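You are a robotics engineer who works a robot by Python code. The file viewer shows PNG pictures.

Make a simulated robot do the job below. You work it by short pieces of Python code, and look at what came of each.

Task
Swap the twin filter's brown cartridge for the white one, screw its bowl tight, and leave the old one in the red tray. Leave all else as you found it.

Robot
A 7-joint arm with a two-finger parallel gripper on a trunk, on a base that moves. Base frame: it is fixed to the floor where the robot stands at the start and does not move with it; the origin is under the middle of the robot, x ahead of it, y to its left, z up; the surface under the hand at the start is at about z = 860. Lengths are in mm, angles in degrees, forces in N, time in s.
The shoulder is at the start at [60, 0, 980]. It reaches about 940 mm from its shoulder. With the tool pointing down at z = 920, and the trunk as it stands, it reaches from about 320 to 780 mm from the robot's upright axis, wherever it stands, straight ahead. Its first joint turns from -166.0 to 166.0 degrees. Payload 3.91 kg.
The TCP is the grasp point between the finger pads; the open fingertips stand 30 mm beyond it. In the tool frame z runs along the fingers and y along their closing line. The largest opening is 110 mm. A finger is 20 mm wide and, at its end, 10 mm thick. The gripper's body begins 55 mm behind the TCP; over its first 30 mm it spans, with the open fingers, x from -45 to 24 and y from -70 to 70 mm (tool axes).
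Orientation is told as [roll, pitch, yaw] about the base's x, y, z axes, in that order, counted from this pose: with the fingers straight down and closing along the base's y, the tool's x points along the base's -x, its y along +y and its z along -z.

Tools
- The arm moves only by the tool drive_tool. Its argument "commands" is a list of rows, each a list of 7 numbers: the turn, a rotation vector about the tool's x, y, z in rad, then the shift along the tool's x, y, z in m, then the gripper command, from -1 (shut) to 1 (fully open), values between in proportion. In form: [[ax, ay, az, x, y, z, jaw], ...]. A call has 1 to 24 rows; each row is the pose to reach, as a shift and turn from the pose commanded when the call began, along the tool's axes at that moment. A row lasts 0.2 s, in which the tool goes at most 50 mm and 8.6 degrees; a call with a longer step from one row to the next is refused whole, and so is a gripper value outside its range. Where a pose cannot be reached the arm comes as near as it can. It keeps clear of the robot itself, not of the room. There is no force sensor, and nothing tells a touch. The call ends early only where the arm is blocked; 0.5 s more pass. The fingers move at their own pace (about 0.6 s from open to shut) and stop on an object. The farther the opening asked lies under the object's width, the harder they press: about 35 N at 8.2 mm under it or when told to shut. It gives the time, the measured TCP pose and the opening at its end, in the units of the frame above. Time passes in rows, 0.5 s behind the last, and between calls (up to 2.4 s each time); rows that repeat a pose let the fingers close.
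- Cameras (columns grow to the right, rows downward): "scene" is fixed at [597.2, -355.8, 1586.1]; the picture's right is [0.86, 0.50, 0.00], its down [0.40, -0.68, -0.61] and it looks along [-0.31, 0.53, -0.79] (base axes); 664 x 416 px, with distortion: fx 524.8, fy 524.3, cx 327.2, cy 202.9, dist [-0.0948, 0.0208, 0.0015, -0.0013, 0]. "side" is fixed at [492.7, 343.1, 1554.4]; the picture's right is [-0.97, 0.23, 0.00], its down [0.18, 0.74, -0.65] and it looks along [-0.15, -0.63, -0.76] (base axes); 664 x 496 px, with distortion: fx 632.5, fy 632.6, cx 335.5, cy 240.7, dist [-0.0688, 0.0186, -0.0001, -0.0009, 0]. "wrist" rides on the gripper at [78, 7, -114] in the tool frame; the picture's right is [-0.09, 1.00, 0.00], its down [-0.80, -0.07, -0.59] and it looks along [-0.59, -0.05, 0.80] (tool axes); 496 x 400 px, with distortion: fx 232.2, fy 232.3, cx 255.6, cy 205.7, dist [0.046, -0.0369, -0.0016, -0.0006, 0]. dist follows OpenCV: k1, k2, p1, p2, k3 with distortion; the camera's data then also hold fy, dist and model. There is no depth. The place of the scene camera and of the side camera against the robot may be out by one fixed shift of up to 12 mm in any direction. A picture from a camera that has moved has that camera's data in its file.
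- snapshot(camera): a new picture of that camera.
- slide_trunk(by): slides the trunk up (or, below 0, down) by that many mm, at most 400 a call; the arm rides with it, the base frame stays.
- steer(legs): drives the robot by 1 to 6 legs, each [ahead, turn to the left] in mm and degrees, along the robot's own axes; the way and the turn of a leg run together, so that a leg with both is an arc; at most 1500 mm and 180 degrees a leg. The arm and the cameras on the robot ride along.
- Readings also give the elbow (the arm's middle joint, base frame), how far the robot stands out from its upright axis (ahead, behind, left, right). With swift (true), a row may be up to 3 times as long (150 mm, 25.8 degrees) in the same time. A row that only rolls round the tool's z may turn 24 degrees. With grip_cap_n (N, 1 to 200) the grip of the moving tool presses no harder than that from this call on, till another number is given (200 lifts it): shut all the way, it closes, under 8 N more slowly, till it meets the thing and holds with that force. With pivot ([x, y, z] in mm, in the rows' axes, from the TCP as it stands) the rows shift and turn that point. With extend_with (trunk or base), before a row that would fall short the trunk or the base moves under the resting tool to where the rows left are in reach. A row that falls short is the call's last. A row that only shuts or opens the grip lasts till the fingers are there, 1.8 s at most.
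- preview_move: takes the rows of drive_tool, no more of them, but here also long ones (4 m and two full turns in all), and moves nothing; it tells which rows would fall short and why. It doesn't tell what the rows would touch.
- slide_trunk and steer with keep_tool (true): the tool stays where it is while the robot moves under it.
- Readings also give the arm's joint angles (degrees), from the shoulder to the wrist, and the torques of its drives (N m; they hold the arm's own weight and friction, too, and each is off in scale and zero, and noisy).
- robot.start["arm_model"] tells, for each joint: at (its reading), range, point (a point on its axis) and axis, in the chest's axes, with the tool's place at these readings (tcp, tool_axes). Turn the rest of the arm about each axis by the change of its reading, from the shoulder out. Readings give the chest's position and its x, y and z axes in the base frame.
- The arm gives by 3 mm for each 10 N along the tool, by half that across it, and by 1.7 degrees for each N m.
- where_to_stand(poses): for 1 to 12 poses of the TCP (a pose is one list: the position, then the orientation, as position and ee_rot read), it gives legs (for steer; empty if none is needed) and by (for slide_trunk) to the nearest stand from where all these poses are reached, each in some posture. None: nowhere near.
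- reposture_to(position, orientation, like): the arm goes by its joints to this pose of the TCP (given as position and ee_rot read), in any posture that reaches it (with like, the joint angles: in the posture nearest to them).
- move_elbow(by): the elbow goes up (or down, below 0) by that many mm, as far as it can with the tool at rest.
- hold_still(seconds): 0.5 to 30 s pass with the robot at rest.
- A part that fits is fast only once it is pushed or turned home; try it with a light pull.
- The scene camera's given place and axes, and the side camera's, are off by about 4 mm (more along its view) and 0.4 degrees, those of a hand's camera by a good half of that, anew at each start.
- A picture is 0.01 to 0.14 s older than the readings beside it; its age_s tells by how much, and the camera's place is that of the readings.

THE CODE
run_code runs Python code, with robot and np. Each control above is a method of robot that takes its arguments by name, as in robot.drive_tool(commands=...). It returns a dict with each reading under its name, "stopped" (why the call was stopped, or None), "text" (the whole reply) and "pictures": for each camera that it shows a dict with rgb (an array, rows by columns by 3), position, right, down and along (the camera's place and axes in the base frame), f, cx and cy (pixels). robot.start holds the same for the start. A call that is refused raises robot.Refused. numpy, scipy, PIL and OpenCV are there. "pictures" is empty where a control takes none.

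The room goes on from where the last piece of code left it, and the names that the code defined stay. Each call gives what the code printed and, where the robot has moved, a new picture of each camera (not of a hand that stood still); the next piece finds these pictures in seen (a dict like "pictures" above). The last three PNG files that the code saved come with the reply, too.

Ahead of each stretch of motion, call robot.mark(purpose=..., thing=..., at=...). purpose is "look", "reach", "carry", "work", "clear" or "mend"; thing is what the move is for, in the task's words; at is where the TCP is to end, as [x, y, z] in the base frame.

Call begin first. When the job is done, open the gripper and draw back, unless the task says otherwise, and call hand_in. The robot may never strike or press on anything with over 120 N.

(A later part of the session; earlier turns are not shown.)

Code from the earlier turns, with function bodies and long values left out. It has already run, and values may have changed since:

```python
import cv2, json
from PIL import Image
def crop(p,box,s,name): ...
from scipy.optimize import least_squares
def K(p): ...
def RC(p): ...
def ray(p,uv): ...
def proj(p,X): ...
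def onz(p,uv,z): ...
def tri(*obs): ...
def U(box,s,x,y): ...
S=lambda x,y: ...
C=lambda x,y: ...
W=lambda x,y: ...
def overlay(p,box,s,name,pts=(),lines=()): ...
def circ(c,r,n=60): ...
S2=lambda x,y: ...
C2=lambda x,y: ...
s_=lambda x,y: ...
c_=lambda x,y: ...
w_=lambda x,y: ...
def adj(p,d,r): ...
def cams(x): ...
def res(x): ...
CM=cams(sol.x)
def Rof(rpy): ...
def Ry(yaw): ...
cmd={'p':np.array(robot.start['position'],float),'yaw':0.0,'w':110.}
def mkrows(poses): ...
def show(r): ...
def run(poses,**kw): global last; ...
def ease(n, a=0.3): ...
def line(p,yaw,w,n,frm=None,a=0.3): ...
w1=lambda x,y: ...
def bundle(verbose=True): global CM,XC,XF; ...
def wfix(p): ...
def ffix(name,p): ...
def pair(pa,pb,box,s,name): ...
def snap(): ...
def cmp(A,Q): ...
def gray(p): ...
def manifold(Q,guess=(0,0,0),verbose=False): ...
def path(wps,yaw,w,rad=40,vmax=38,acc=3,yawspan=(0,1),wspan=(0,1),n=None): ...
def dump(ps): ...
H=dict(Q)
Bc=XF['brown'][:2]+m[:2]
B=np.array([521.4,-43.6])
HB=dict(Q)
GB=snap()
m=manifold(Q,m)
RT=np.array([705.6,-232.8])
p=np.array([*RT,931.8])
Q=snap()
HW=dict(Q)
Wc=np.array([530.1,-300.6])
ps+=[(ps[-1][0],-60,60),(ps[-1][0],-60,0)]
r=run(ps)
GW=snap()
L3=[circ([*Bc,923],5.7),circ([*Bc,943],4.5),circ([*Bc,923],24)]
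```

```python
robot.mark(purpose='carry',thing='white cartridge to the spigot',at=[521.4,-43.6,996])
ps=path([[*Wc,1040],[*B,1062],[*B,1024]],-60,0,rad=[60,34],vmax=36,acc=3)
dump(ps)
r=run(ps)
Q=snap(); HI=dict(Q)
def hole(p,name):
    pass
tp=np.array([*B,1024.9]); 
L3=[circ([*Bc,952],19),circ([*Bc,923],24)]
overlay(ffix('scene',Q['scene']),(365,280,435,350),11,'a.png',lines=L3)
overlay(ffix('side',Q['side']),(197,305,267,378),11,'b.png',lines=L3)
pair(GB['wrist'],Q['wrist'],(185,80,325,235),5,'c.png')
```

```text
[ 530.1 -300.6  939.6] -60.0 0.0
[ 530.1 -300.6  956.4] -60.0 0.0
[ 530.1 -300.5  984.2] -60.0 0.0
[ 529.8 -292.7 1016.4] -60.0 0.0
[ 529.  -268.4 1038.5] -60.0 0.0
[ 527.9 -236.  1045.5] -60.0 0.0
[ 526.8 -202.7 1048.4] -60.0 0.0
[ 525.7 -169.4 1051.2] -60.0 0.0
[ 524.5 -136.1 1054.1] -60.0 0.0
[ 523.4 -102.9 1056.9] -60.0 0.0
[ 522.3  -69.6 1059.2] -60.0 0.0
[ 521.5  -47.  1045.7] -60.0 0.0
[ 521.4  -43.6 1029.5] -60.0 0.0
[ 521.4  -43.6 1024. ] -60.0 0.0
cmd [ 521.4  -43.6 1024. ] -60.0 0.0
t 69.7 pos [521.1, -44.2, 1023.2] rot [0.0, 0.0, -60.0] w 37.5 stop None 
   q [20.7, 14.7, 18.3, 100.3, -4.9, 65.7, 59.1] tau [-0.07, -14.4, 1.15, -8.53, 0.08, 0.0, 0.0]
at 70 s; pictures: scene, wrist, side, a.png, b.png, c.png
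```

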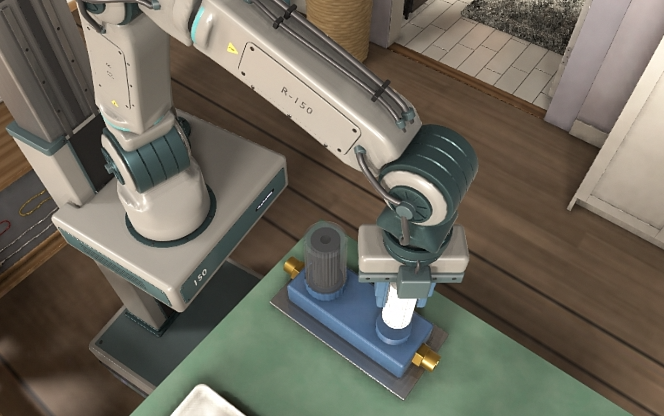

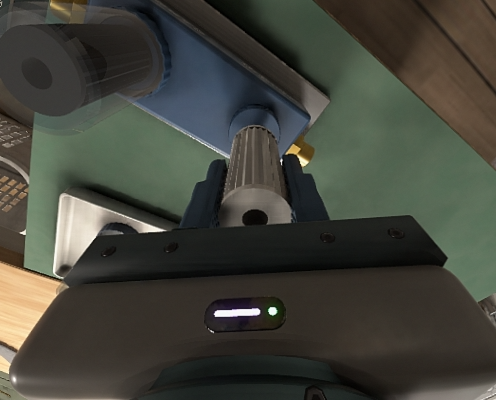

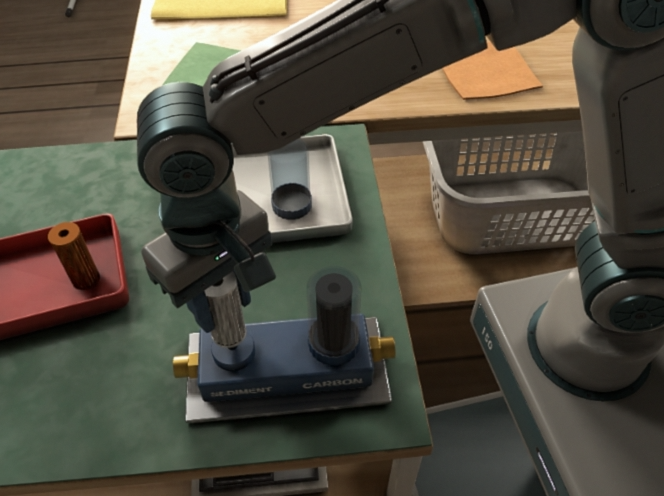

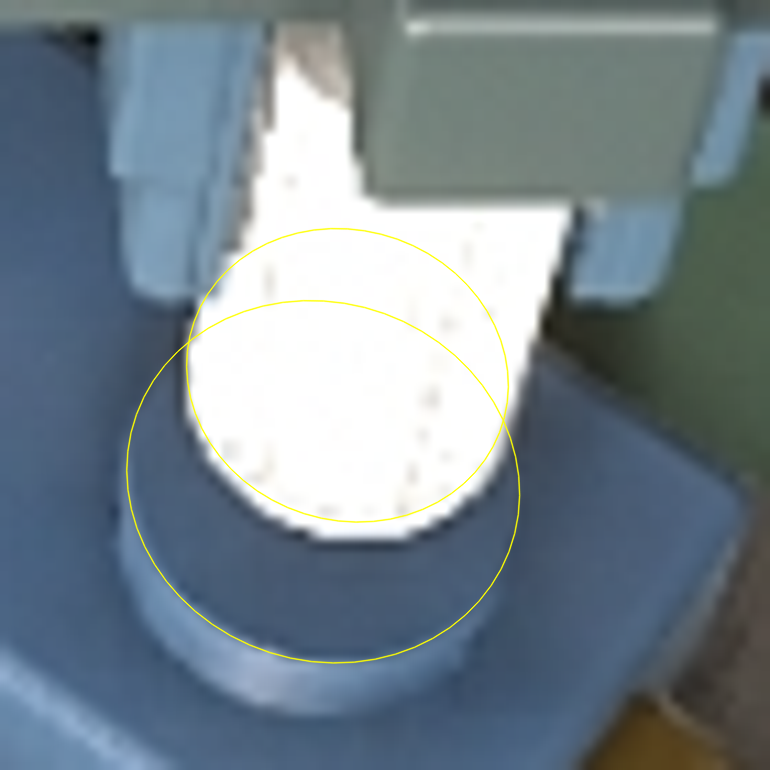

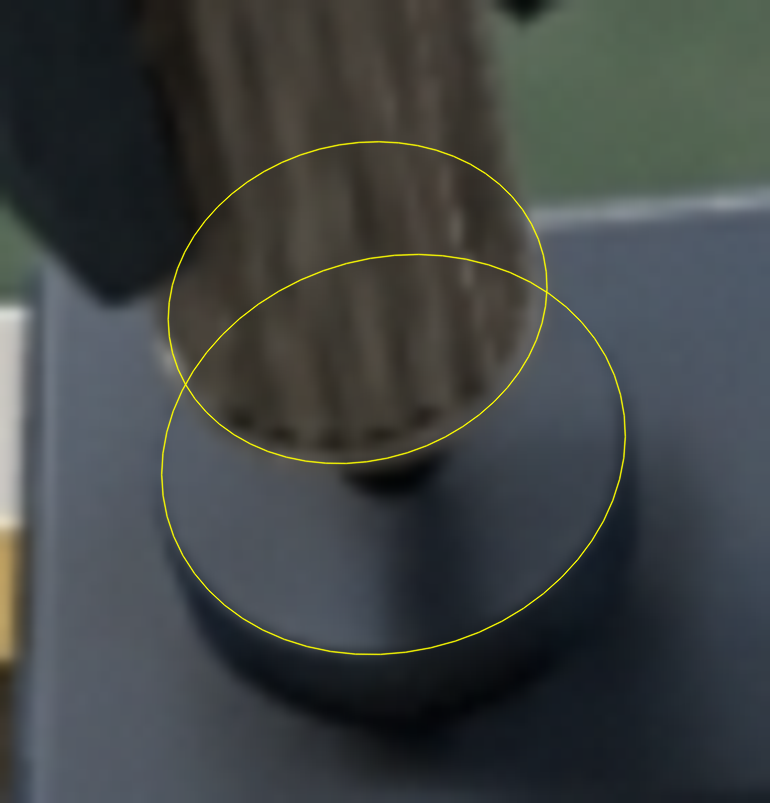

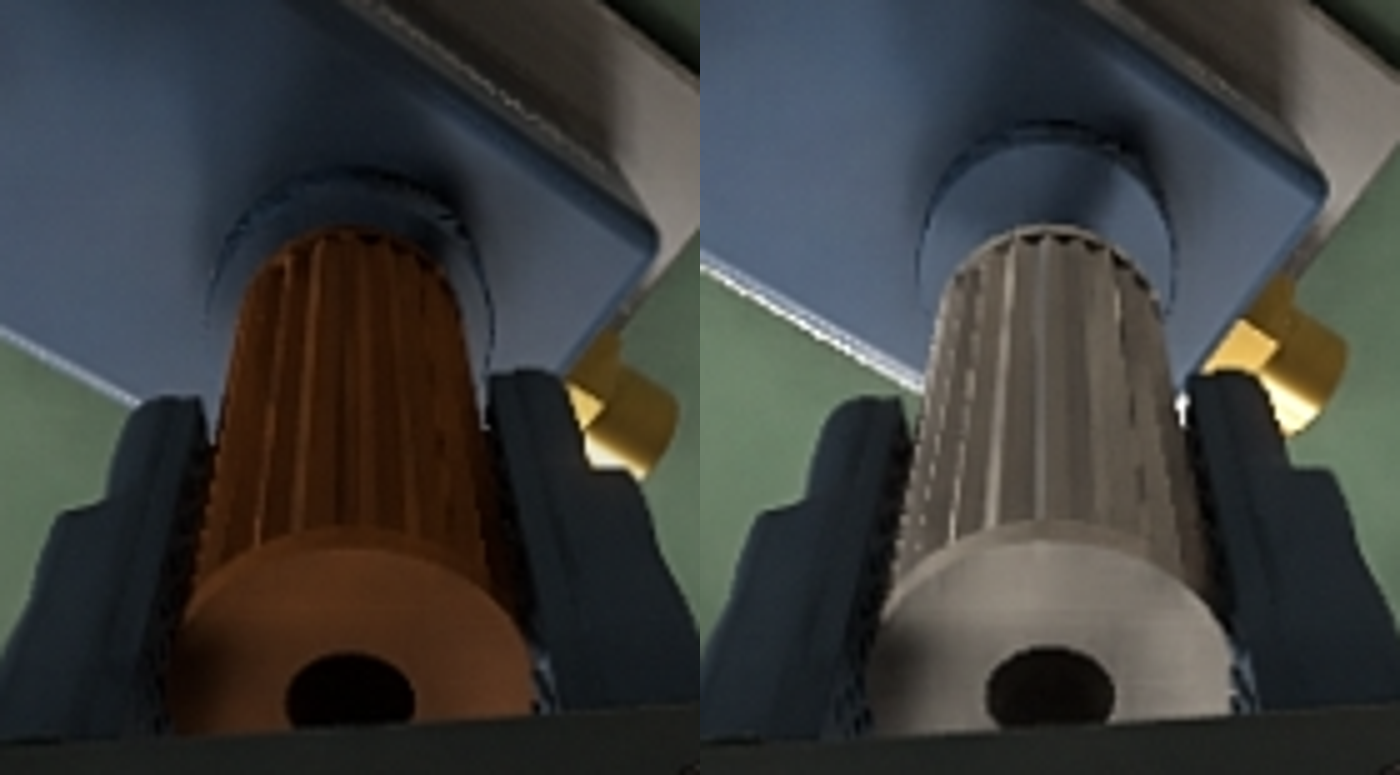

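```python
def handshift(A,Bq,tcp,yaw,guess,verbose=False,width=37.5):
    R=Ry(yaw); tcp=np.array(tcp,float)
    loc=[[a,b,c] for a in (-22,22) for b in (-68,68) for c in (-57,-70)]+[[a,s*(width/2+9),28] for a in(-9,9) for s in(-1,1)]+[[-22,b,-62] for b in(-50,-30,30,50)]+[[22,b,-62] for b in(-50,-30,30,50)]
    X=np.array([tcp+R@np.array(l) for l in loc]); obs=[]
    for c in ('side','scene'):
        u=proj(CM[c],X).astype(np.float32); g=proj(CM[c],X+guess).astype(np.float32)
        v,st,er=cv2.calcOpticalFlowPyrLK(gray(A[c]),gray(Bq[c]),u[:,None],g[:,None].copy(),winSize=(9,9),maxLevel=1,criteria=(3,50,.001),flags=cv2.OPTFLOW_USE_INITIAL_FLOW)
        for Xi,a,b,gg,s,e in zip(X,u,v[:,0],g,st[:,0],er[:,0]):
            if verbose: print(c,a.round(0),(b-gg).round(2),s,round(float(e),1))
            if s and e<6 and np.linalg.norm(b-gg)<3: obs.append((c,Xi,b))
    s=least_squares(lambda x:np.concatenate([proj(CM[c],[Xi+x])[0]-b for c,Xi,b in obs]),guess,loss='cauchy',f_scale=.2)
    print('hand shift',s.x.round(2),len(obs),np.median(abs(s.fun)).round(2)); return s.x
d=handshift(GB,HI,[521.4,-43.4,995.8],-60,np.array([0,0,28.]),True)
```

```text
side [257. 229.] [-0.44 -2.53] 1 2.6
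side [255. 220.] [2.1  0.31] 1 3.9
side [146. 302.] [ 7.03 17.71] 1 0.4
side [142. 294.] [ 7.12 18.24] 1 0.5
side [284. 252.] [ 18.22 -38.68] 1 4.0
side [283. 244.] [398.9  -58.94] 0 1.6
side [171. 330.] [-107.94 -118.84] 1 22.1
side [169. 323.] [-118.06 -339.48] 0 1.7
side [243. 304.] [90.22 86.42] 1 6.9
side [202. 333.] [-49.25 -45.63] 1 24.3
side [253. 314.] [-1.31 -6.78] 1 5.3
side [212. 344.] [-0.02 -0.83] 1 5.3
side [242. 234.] [-0.95 -4.45] 1 2.2
side [227. 245.] [ 1.12 -3.64] 1 4.6
side [178. 277.] [ 0.06 -2.09] 1 0.8
side [160. 288.] [7.54 5.26] 1 2.9
side [270. 259.] [80.08 63.96] 1 5.2
side [254. 270.] [ 1.24 -2.78] 1 2.6
side [204. 304.] [-0.97 -1.47] 1 1.0
side [186. 316.] [-0.87 -0.7 ] 1 1.5
scene [345. 291.] [-0.61 12.34] 1 0.7
scene [346. 286.] [-0.66 12.85] 1 0.7
scene [466. 291.] [-11.03   8.68] 0 -0.0
scene [469. 285.] [-5.52 12.94] 0 1.6
scene [345. 258.] [-0.51 13.57] 1 1.0
scene [345. 252.] [-0.25 13.42] 1 1.7
scene [461. 258.] [0.95 4.47] 1 5.7
scene [463. 252.] [ 2.93 18.23] 1 7.5
scene [375. 314.] [0.13 1.  ] 1 4.2
scene [419. 314.] [0.51 0.66] 1 7.6
scene [375. 301.] [-0.04  0.47] 1 3.0
scene [418. 301.] [ 2.32 -1.39] 0 1.8
scene [362. 289.] [-0.35  1.14] 1 4.6
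scene [380. 289.] [-0.02  1.  ] 1 2.6
scene [433. 289.] [-0.14  0.83] 1 3.5
scene [451. 289.] [-0.33  0.68] 1 4.5
scene [360. 255.] [-0.34  1.29] 1 2.3
scene [378. 255.] [-0.25 -1.02] 1 2.7
scene [429. 255.] [ 0.34 -2.42] 1 1.0
scene [446. 255.] [ 0.57 -1.62] 1 2.1
hand shift [ 0.32 -1.09 27.94] 16 0.33
at 70 s; pictures: none, as the robot has not moved
```

```python
A=wfix(GB['wrist'])
crop(GB['wrist'],(0,0,350,240),4,'a.png'); crop(HI['wrist'],(0,0,350,240),4,'b.png')
```

```text
at 70 s; pictures: a.png, b.png
```

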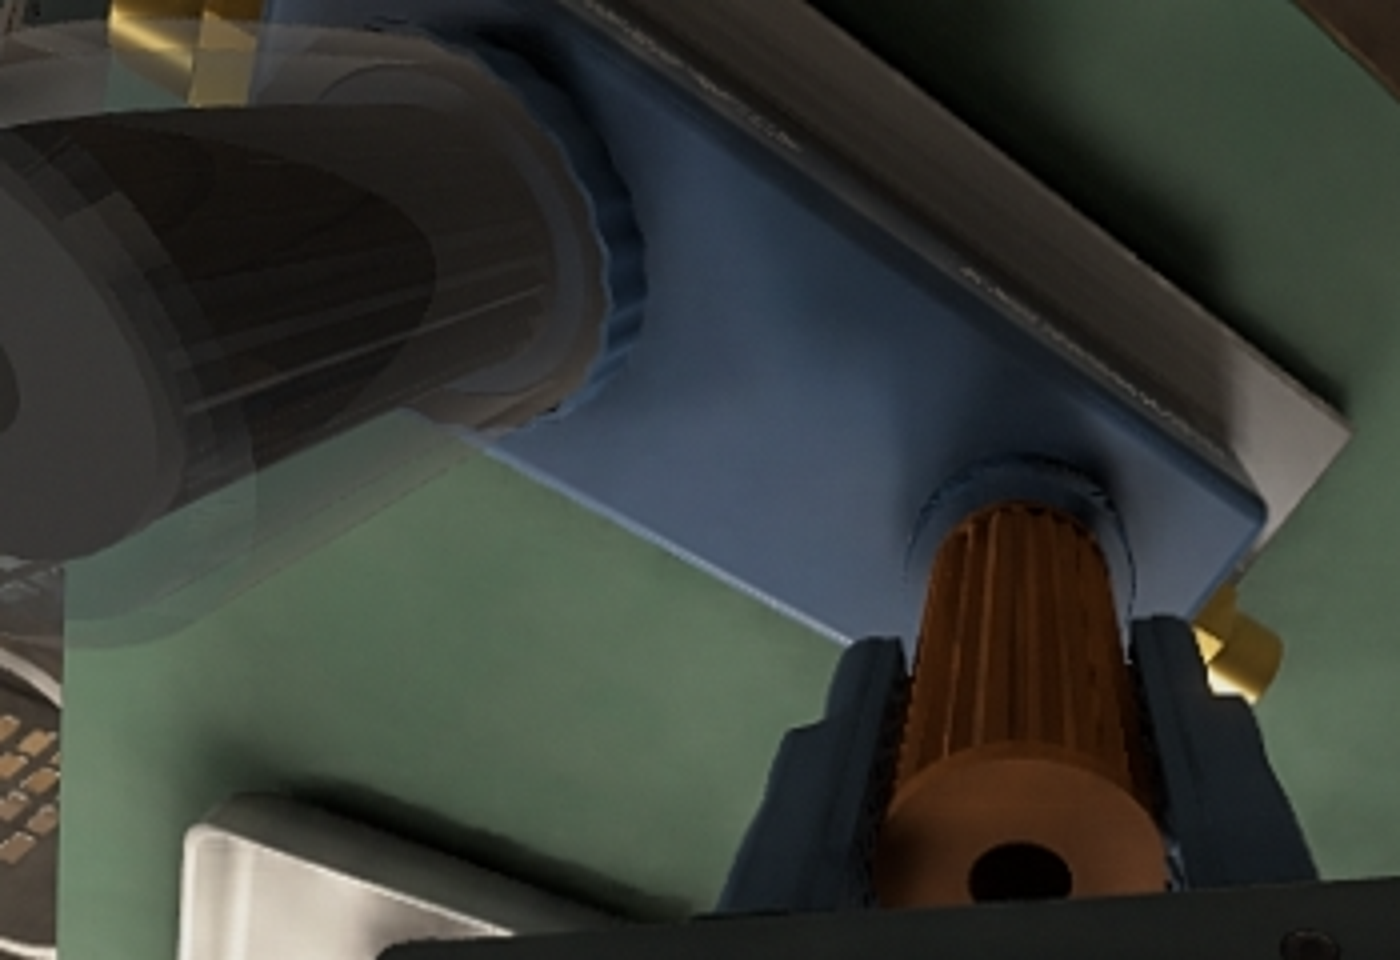

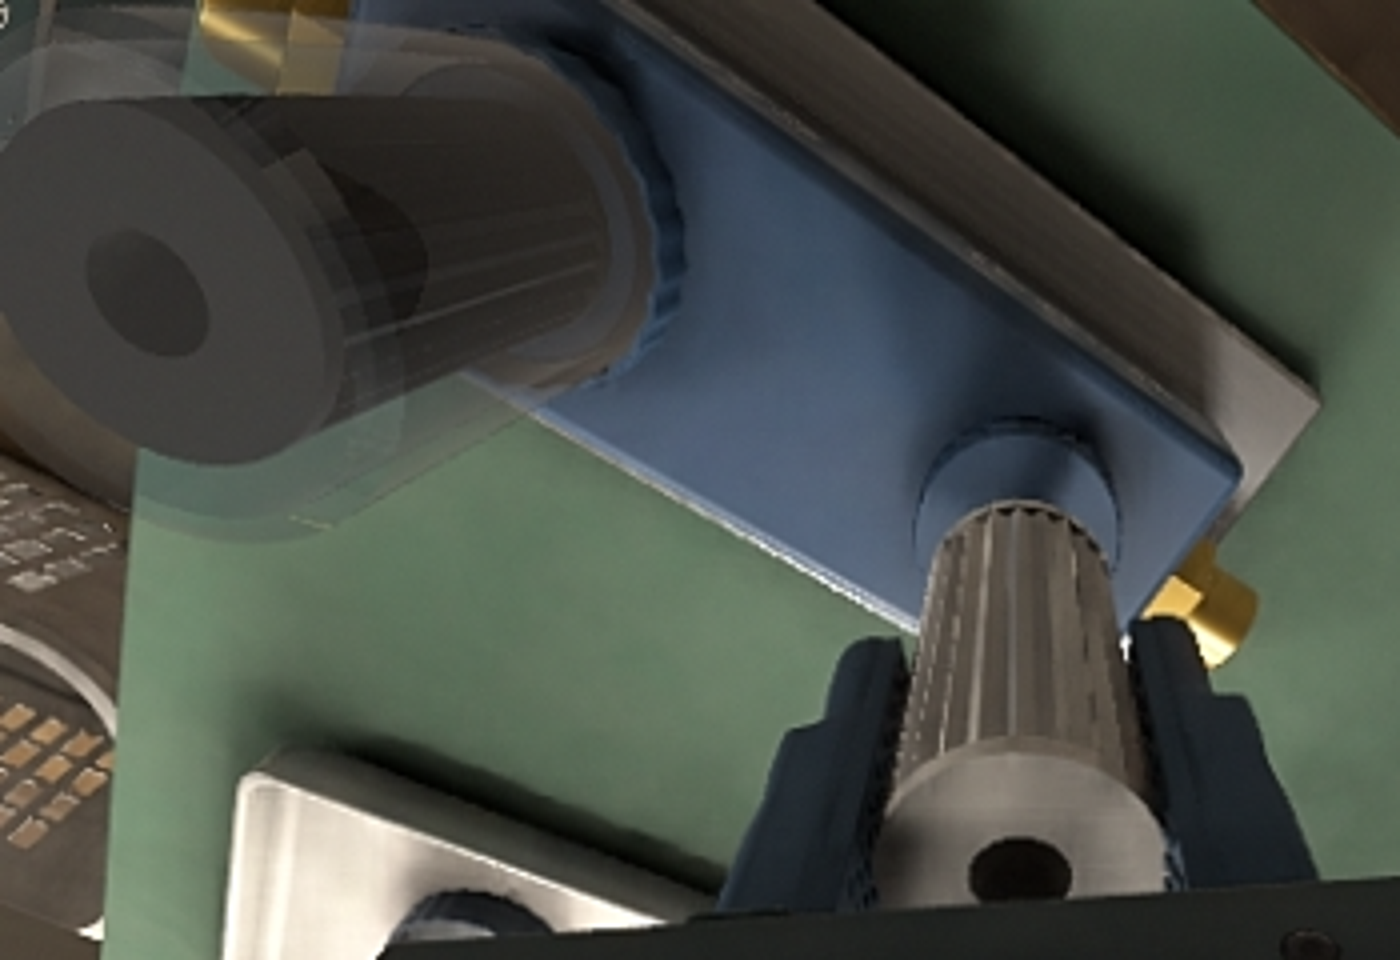

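```python
f4=lambda x,y:U((0,0),4,x,y)
pr=[((1351,430),(1321,403),865),((1266,515),(1242,470),906),((1020,458),(1018,418),909),((1282,655),(1258,607),888),((193,832),(247,777),884),((645,250),(684,228),909),((190,105),(277,93),897)]
X=np.array([onz(A,f4(*a),z) for a,b,z in pr]); ub=np.array([f4(*b) for a,b,z in pr])
s=least_squares(lambda x:(proj(adj(A,x,np.zeros(3)),X)-ub).ravel(),[0,0,28.],loss='soft_l1',f_scale=.3); print(s.x,s.fun.round(2))
# dense check on the manifold's top plane and neck
def dense(A,Bimg,x0,polys):
    ga=cv2.GaussianBlur(gray(A).astype(np.float32),(0,0),.7); gb=cv2.GaussianBlur(gray(Bimg).astype(np.float32),(0,0),.7)
    from scipy.ndimage import map_coordinates as mc
    XX=[];I=[];idx=[]
    for k,(c,rad,z) in enumerate(polys):
        uv=[(c[0]+i,c[1]+j) for i in range(-rad,rad+1) for j in range(-rad,rad+1)]
        XX+= [onz(A,u,z) for u in uv]; I+=[mc(ga,[[u[1]],[u[0]]],order=1)[0] for u in uv]; idx+=[k]*len(uv)
    XX=np.array(XX);I=np.array(I);idx=np.array(idx)
    def f(x):
        u=proj(adj(A,x,np.zeros(3)),XX); J=mc(gb,[u[:,1],u[:,0]],order=3); r=np.zeros(len(J))
        for k in range(len(polys)):
            a,b=I[idx==k],J[idx==k]; r[idx==k]=(a-a.mean())/a.std()-(b-b.mean())/b.std()
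        return r
    s=least_squares(f,x0,diff_step=None,x_scale=1.); print(s.x,np.sqrt(np.mean(s.fun**2))); return s.x
dense(A,HI['wrist'],s.x,[(f4(1340,430),5,865),(f4(1255,512),5,906),(f4(1270,660),4,888),(f4(200,840),5,884),(f4(190,70),6,897),(f4(620,300),6,920),(f4(700,570),4,906)])
```

```text
[ 1.142 -0.983 27.909] [ 0.1  -1.25 -0.29  0.26 -0.01 -0.13  0.32 -0.12  0.5   0.04  0.04 -0.03 -0.44  0.43]
[ 1.139 -0.877 27.137] 0.4312006038674574
at 70 s; pictures: none, as the robot has not moved
```

```python
cmd['p']=np.array([522.4,-44.4,1022.6])
robot.mark(purpose='work',thing='seat the white cartridge on the spigot',at=[521.4,-43.6,995])
ps=[(np.array([*B,1020.5]),-60,0)]+line([*B,996],-60,0,7,frm=([*B,1020.5],-60,0),a=.25)
r=run(ps)
Q=snap(); cmp(GB,Q); m=manifold(Q,m)
```

```text
cmd [521.4 -43.6 996. ] -60.0 0.0
t 71.5 pos [520.1, -41.9, 998.3] rot [-0.1, 0.1, -60.0] w 37.5 stop None 
   q [20.2, 16.0, 17.9, 103.1, -5.4, 61.8, 59.6] tau [0.26, -14.64, 1.07, -8.33, -0.03, 0.02, 0.03]
manifold shift [0.59 1.62 0.53] n 22 med res 0.09
at 71 s; pictures: scene, wrist, side, a.png, b.png, c.png
```

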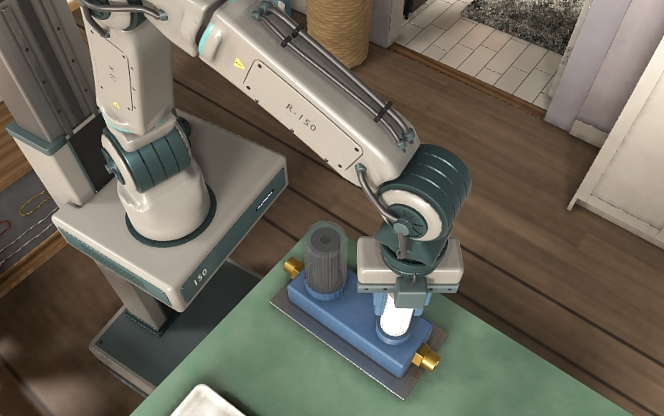

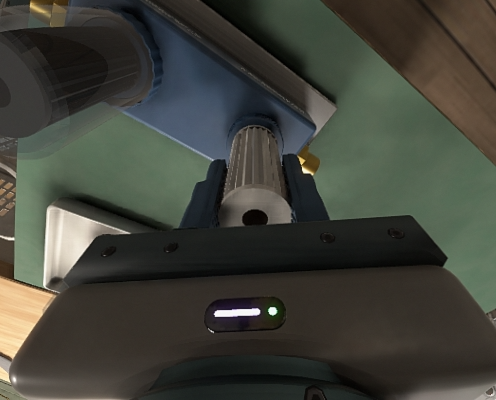

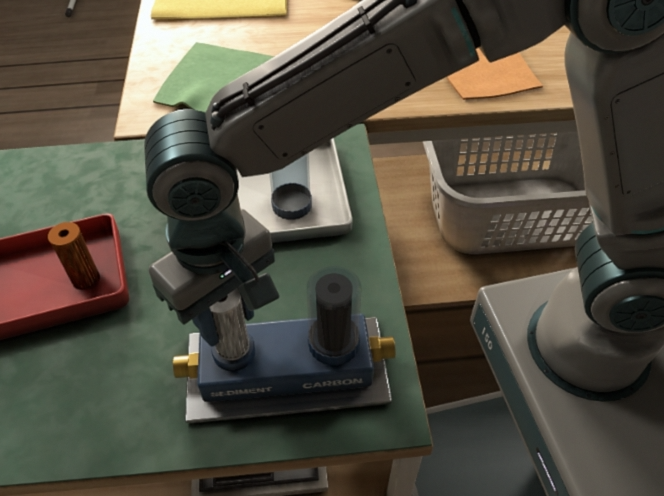

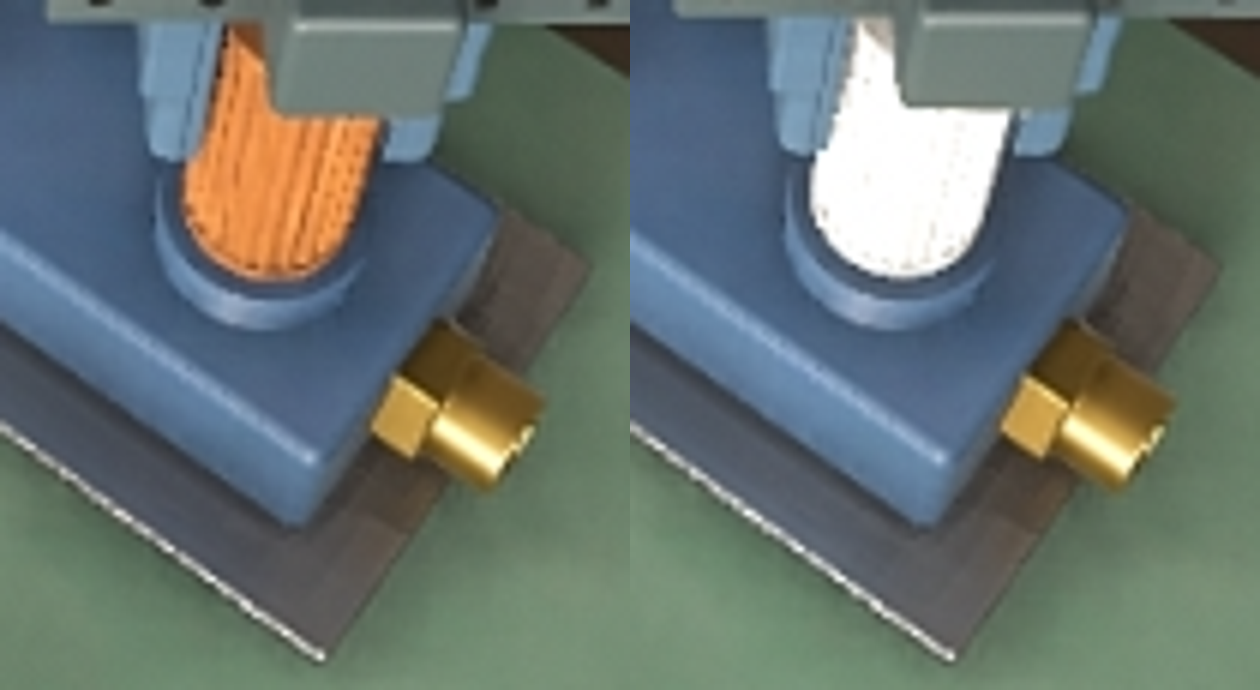

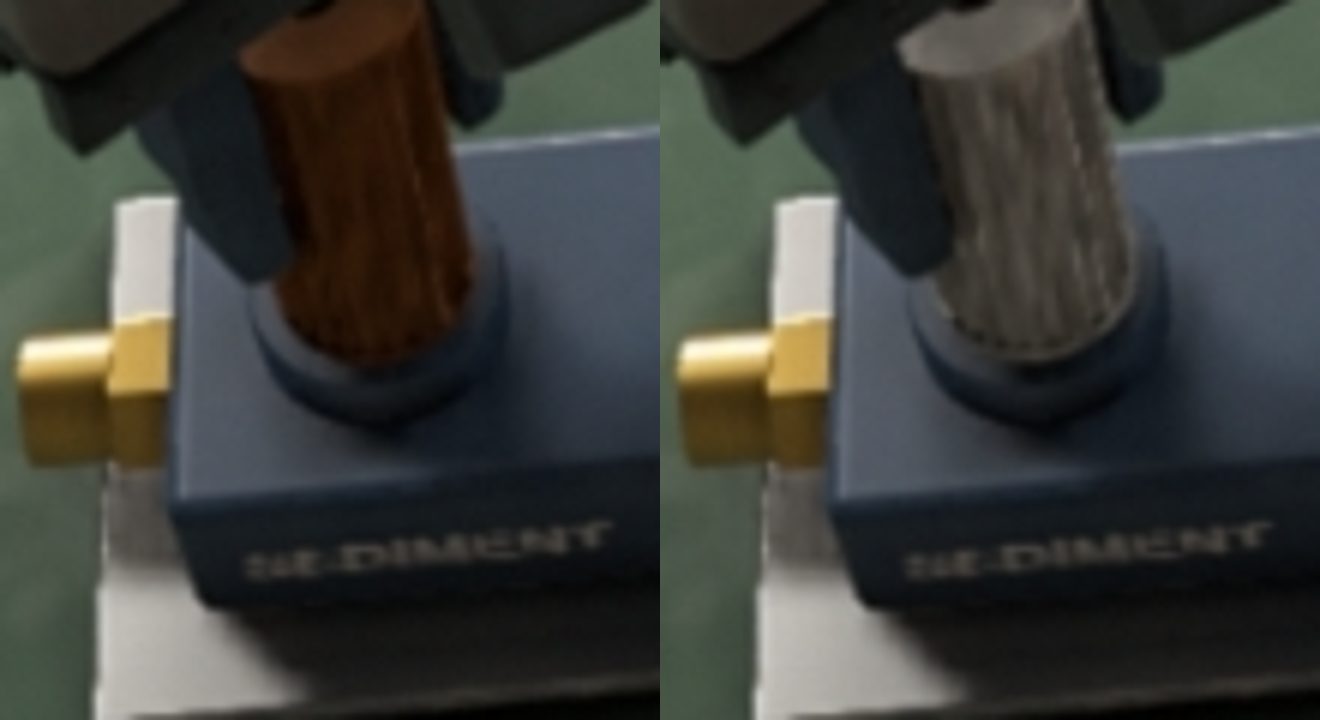

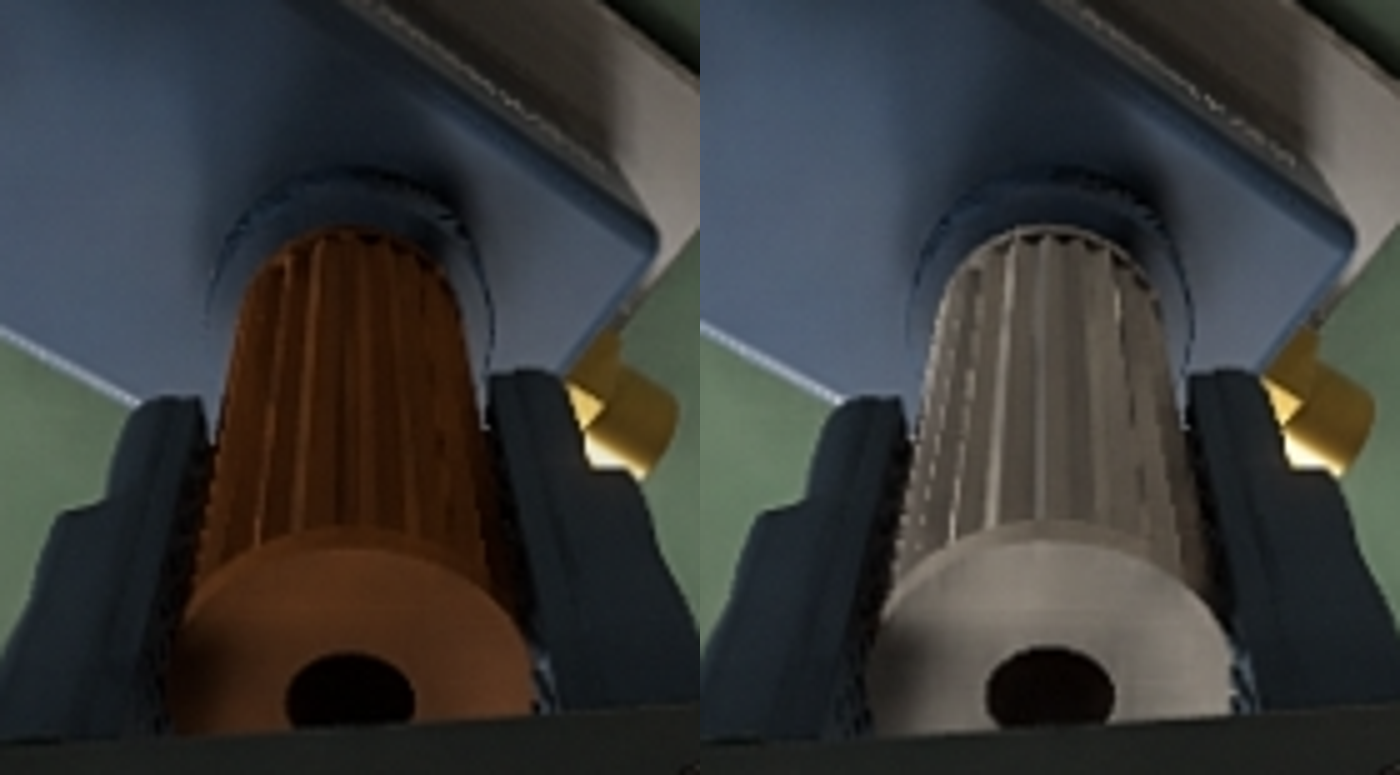

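```python
S1=dict(Q)
r=run(line([*B,990],-60,0,3,a=.3))
Q=snap(); S2_=dict(Q); cmp(GB,Q)
```

```text
cmd [521.4 -43.6 990. ] -60.0 0.0
t 72.2 pos [520.3, -42.1, 996.4] rot [0.0, 0.1, -60.0] w 37.5 stop None 
   q [20.2, 16.2, 17.8, 103.2, -5.3, 61.4, 59.5] tau [0.16, -9.71, 0.76, -4.84, 0.05, -0.45, 0.01]
at 72 s; pictures: scene, wrist, side, a.png, b.png, c.png
```

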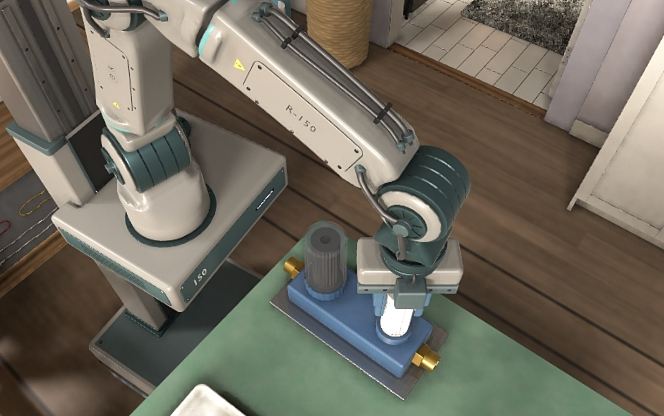

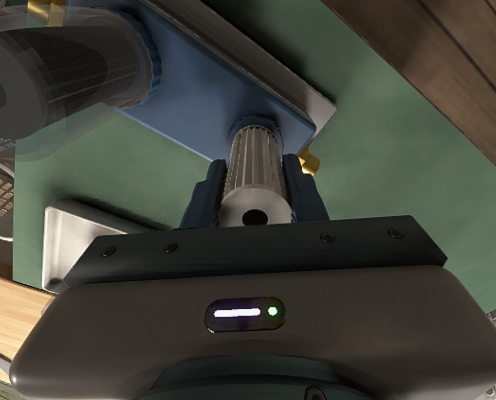

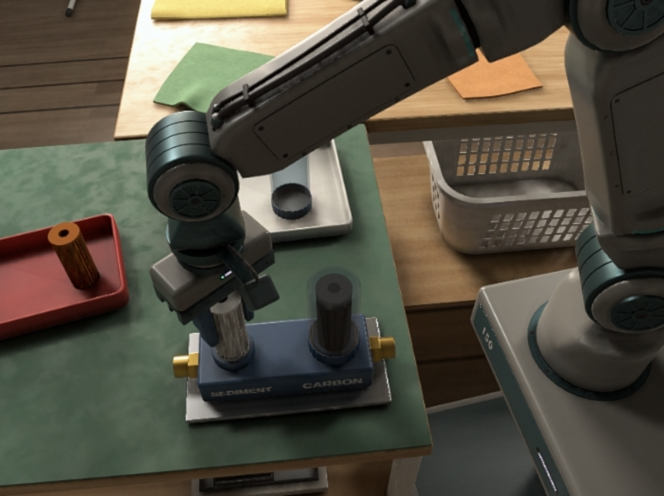

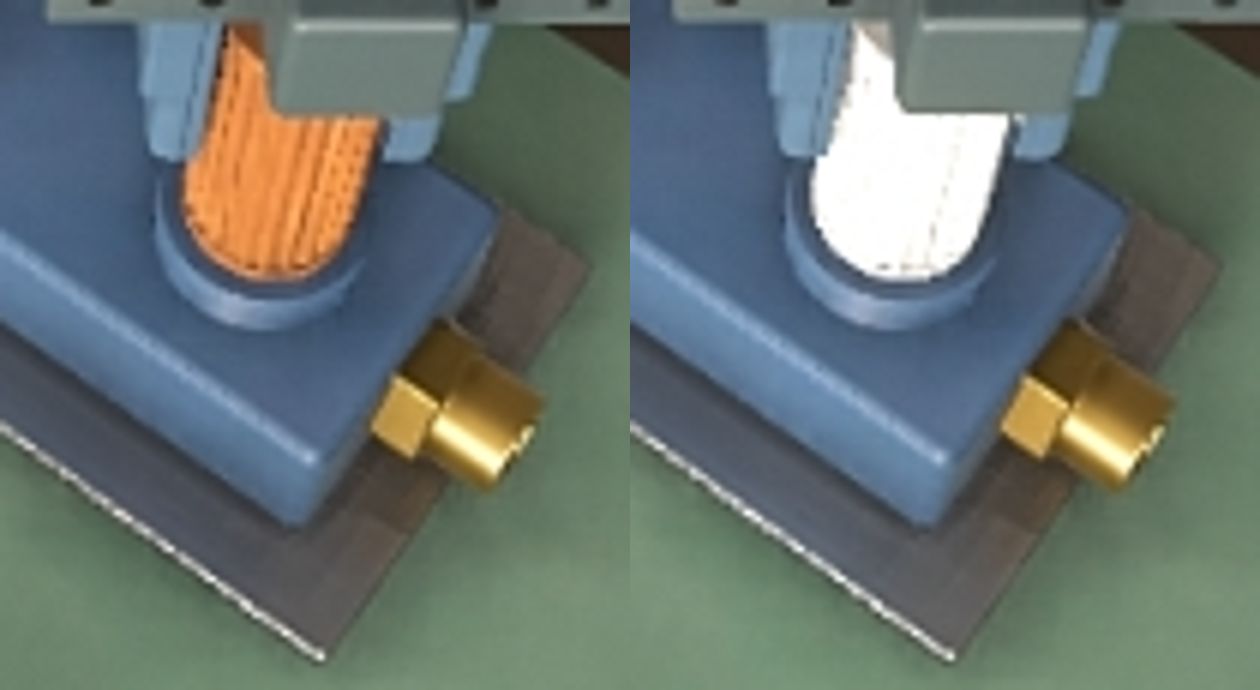

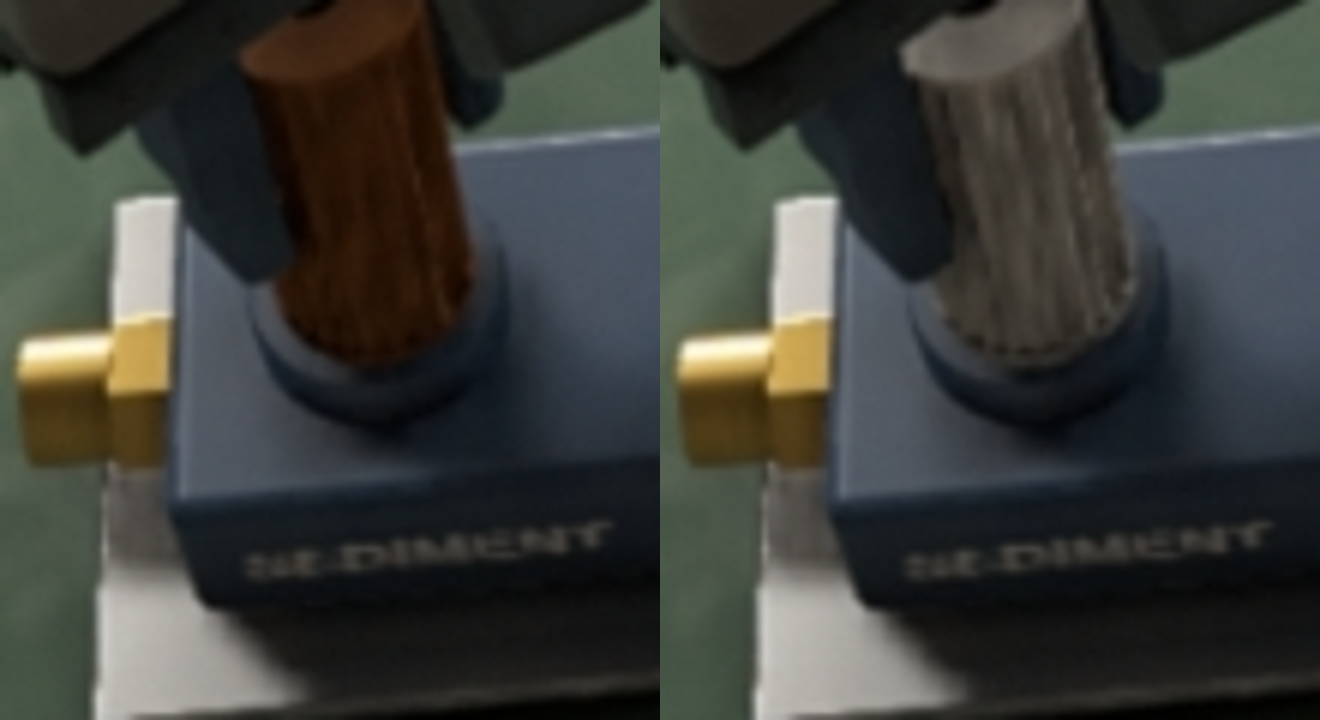

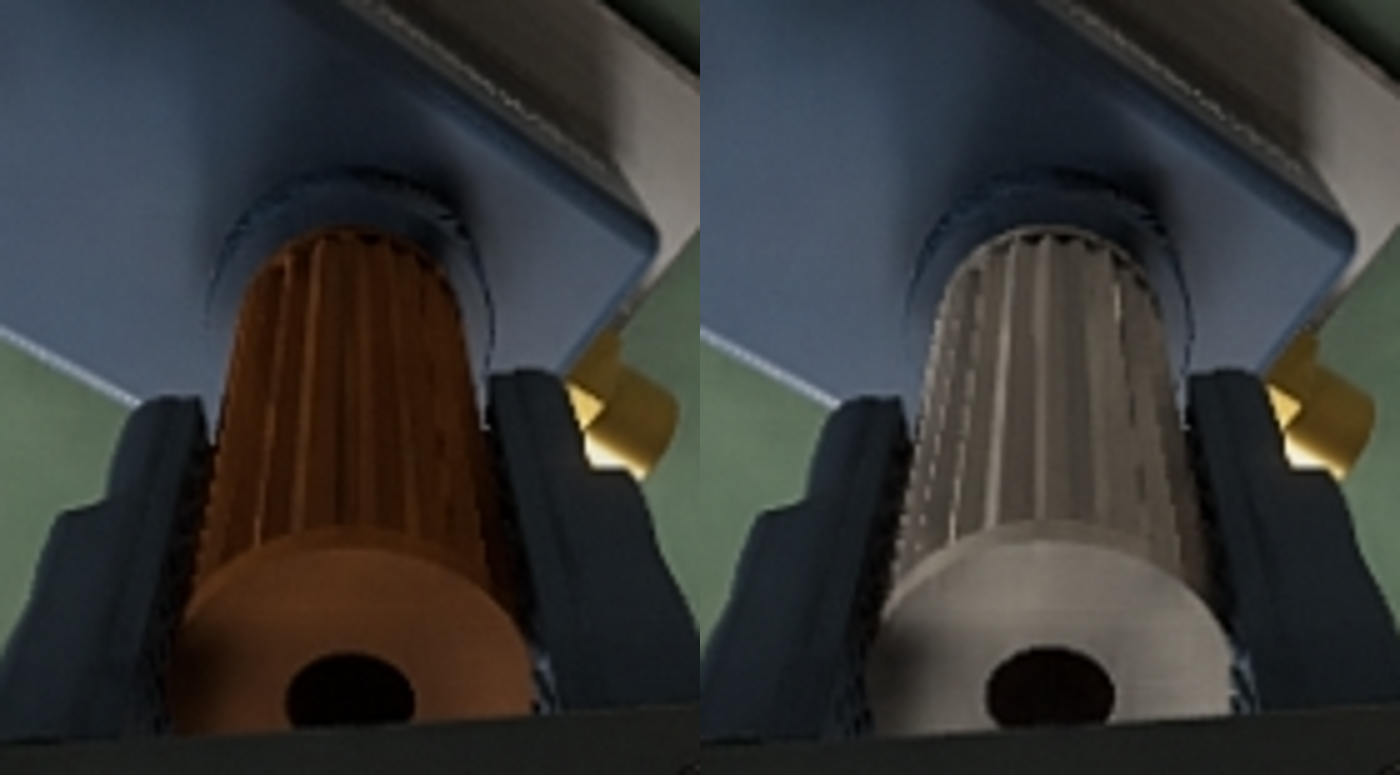

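```python
r=run(line([*B,997.3],-60,0,3,a=.3))
Q=snap(); cmp(S2_,Q)
```

```text
cmd [521.4 -43.6 997.3] -60.0 0.0
t 73.3 pos [520.4, -43.4, 999.7] rot [0.0, 0.1, -60.0] w 37.5 stop None 
   q [20.2, 15.8, 17.8, 103.0, -5.3, 62.0, 59.4] tau [0.6, -14.82, 0.98, -8.06, 0.03, -0.09, 0.0]
at 73 s; pictures: scene, wrist, side, a.png, b.png, c.png
```

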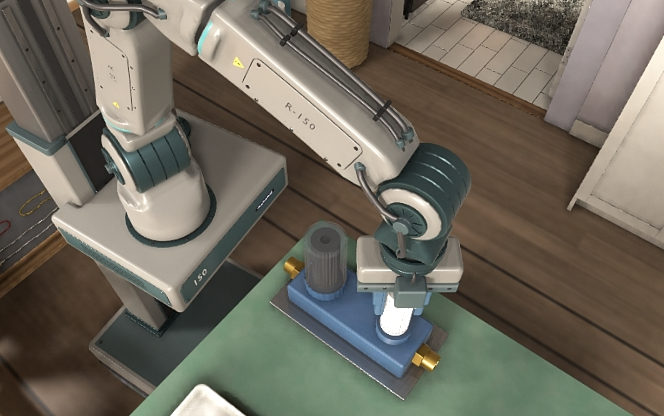

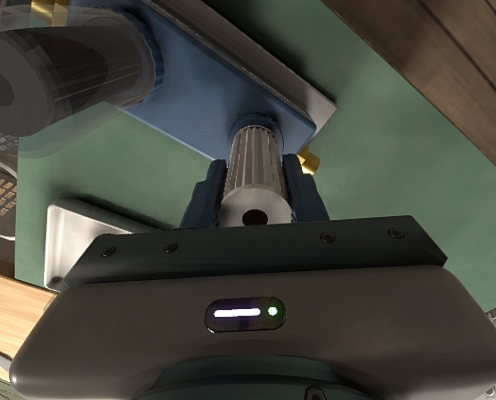

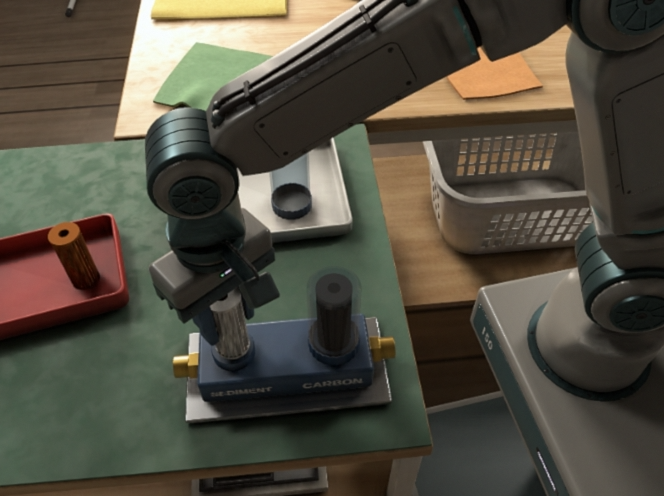

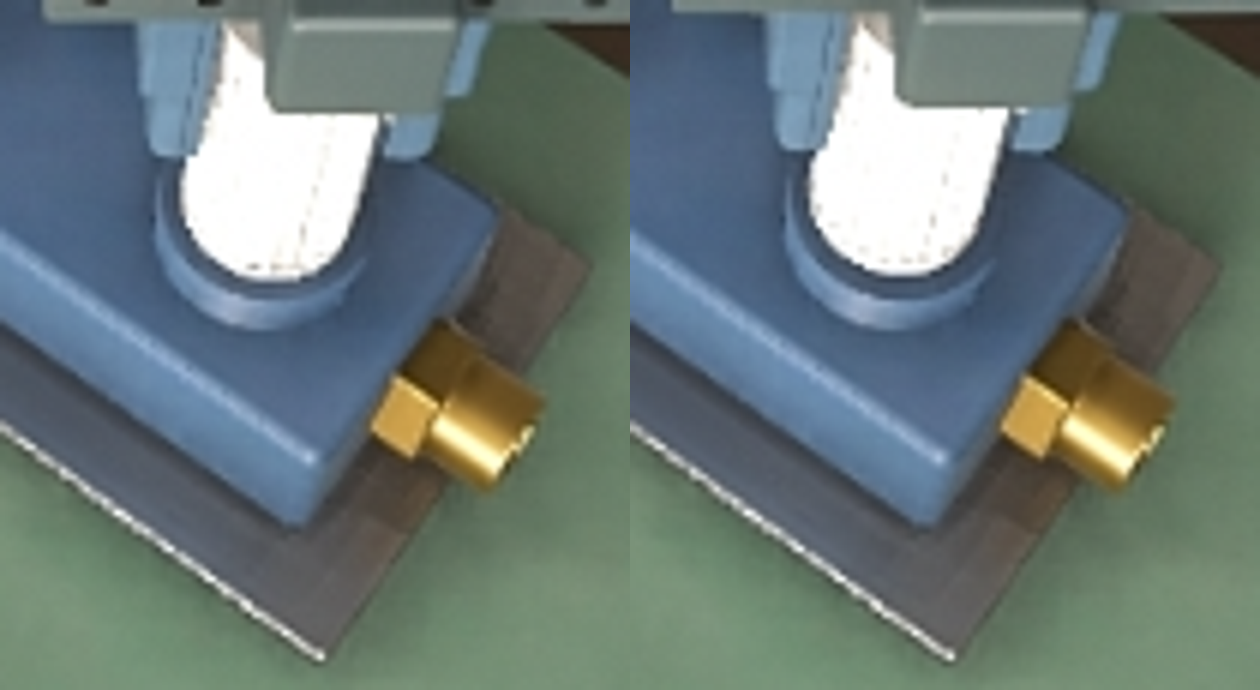

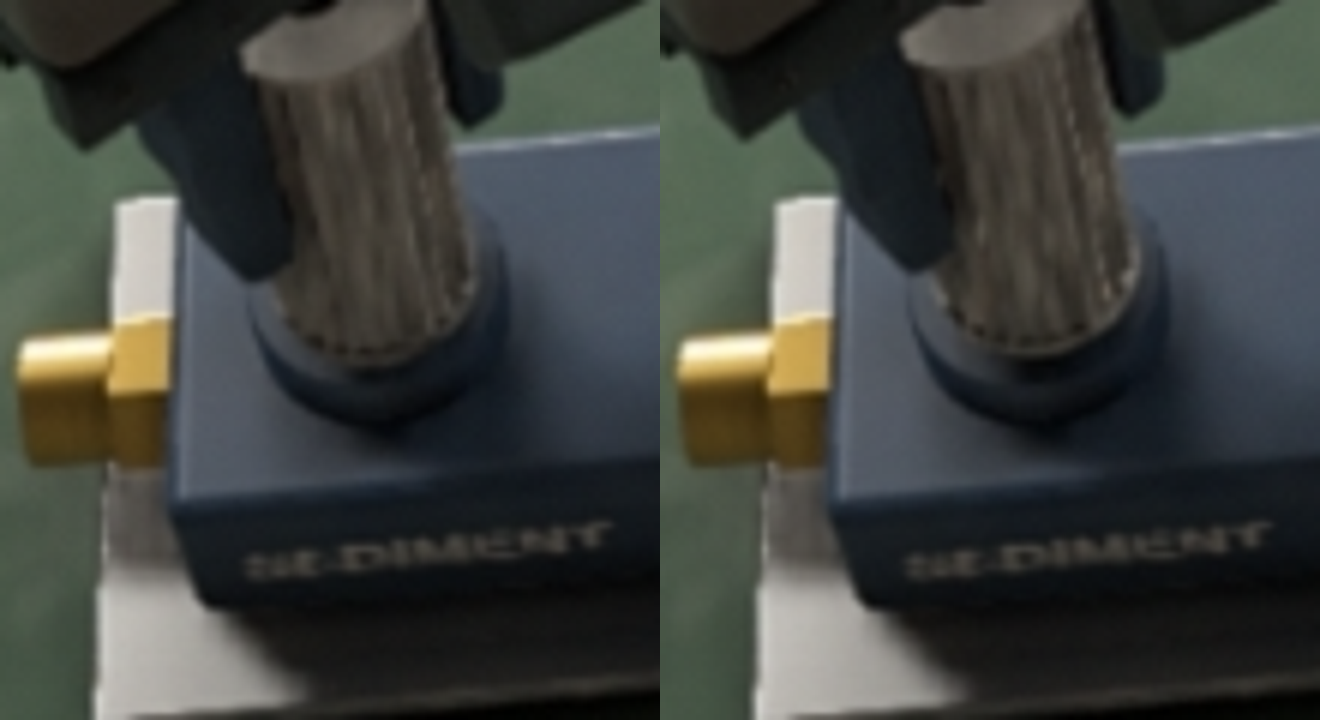

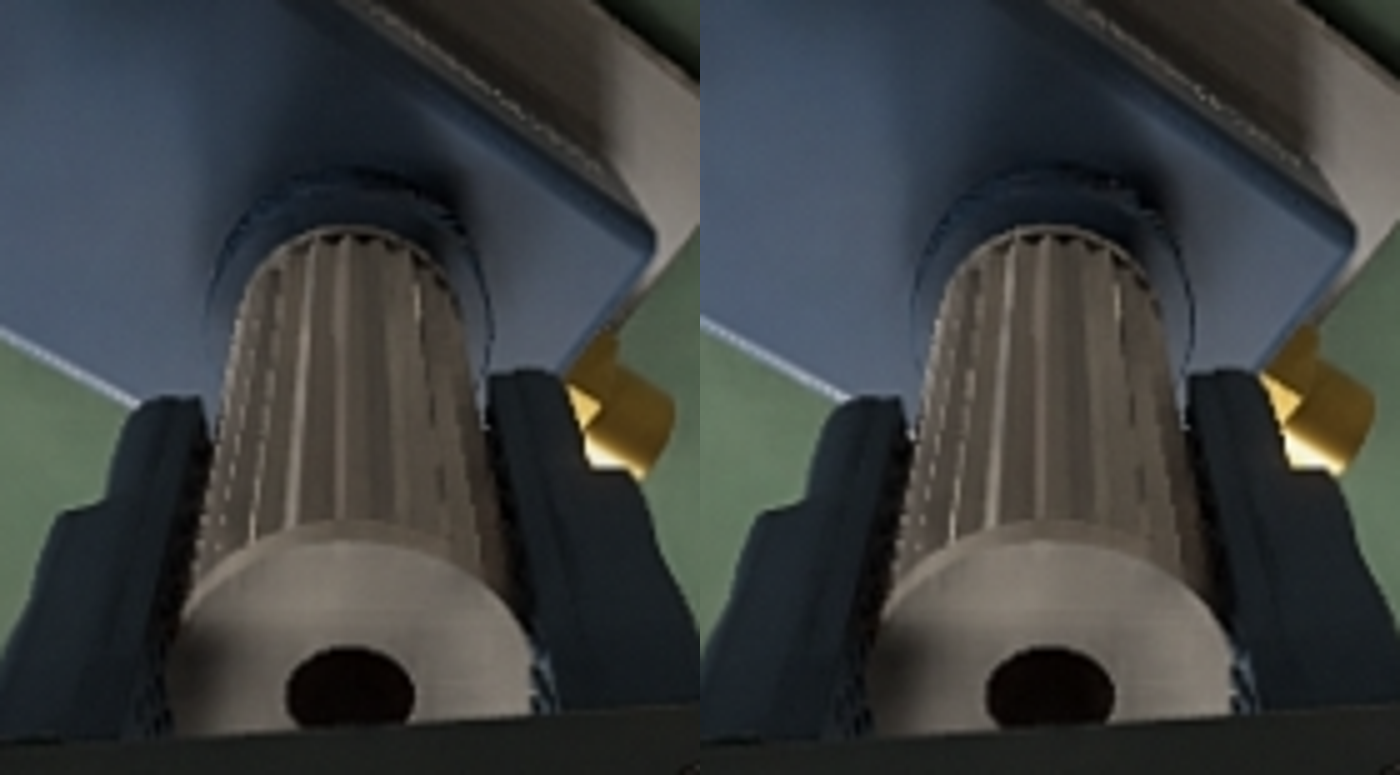

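```python
from scipy.ndimage import map_coordinates as mc
def shift(a,b,box):
    ga=cv2.GaussianBlur(gray(a).astype(np.float32),(0,0),.6); gb=cv2.GaussianBlur(gray(b).astype(np.float32),(0,0),.6)
    yy,xx=np.mgrid[box[1]:box[3],box[0]:box[2]]; I=ga[yy,xx].ravel(); I=(I-I.mean())/I.std()
    def f(d):
        J=mc(gb,[yy.ravel()+d[1],xx.ravel()+d[0]],order=3); return I-(J-J.mean())/J.std()
    s=least_squares(f,[0.01,0.01],diff_step=None,jac=lambda d:np.c_[(f(d+[.05,0])-f(d-[.05,0]))/.1,(f(d+[0,.05])-f(d-[0,.05]))/.1]); return s.x.round(2),round(float(np.sqrt(np.mean(s.fun**2))),2)
for nm,a,b in [('H->HB',H,HB),('HB->GB',HB,GB)]:
    print(nm,'scene foot',shift(a['scene'],b['scene'],(379,320,411,340)),'side top',shift(a['side'],b['side'],(212,306,238,316)),'side foot',shift(a['side'],b['side'],(220,348,250,364)))
def multi(ps_,box,s,name):
    Image.fromarray(np.hstack([np.array(Image.fromarray(p['rgb']).crop(box).resize(((box[2]-box[0])*s,(box[3]-box[1])*s),Image.BICUBIC)) for p in ps_])).save(name)
multi([HB['scene'],GB['scene']],(374,305,420,348),14,'a.png')
multi([HB['side'],GB['side']],(200,295,260,372),11,'b.png')
```

```text
H->HB scene foot (array([ 0.  , -0.01]), 0.02) side top (array([0.18, 0.01]), 0.06) side foot (array([-0.01,  0.01]), 0.06)
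HB->GB scene foot (array([0.03, 0.03]), 0.12) side top (array([ 0.81, -0.  ]), 0.33) side foot (array([ 0.13, -0.04]), 0.26)
at 73 s; pictures: a.png, b.png
```

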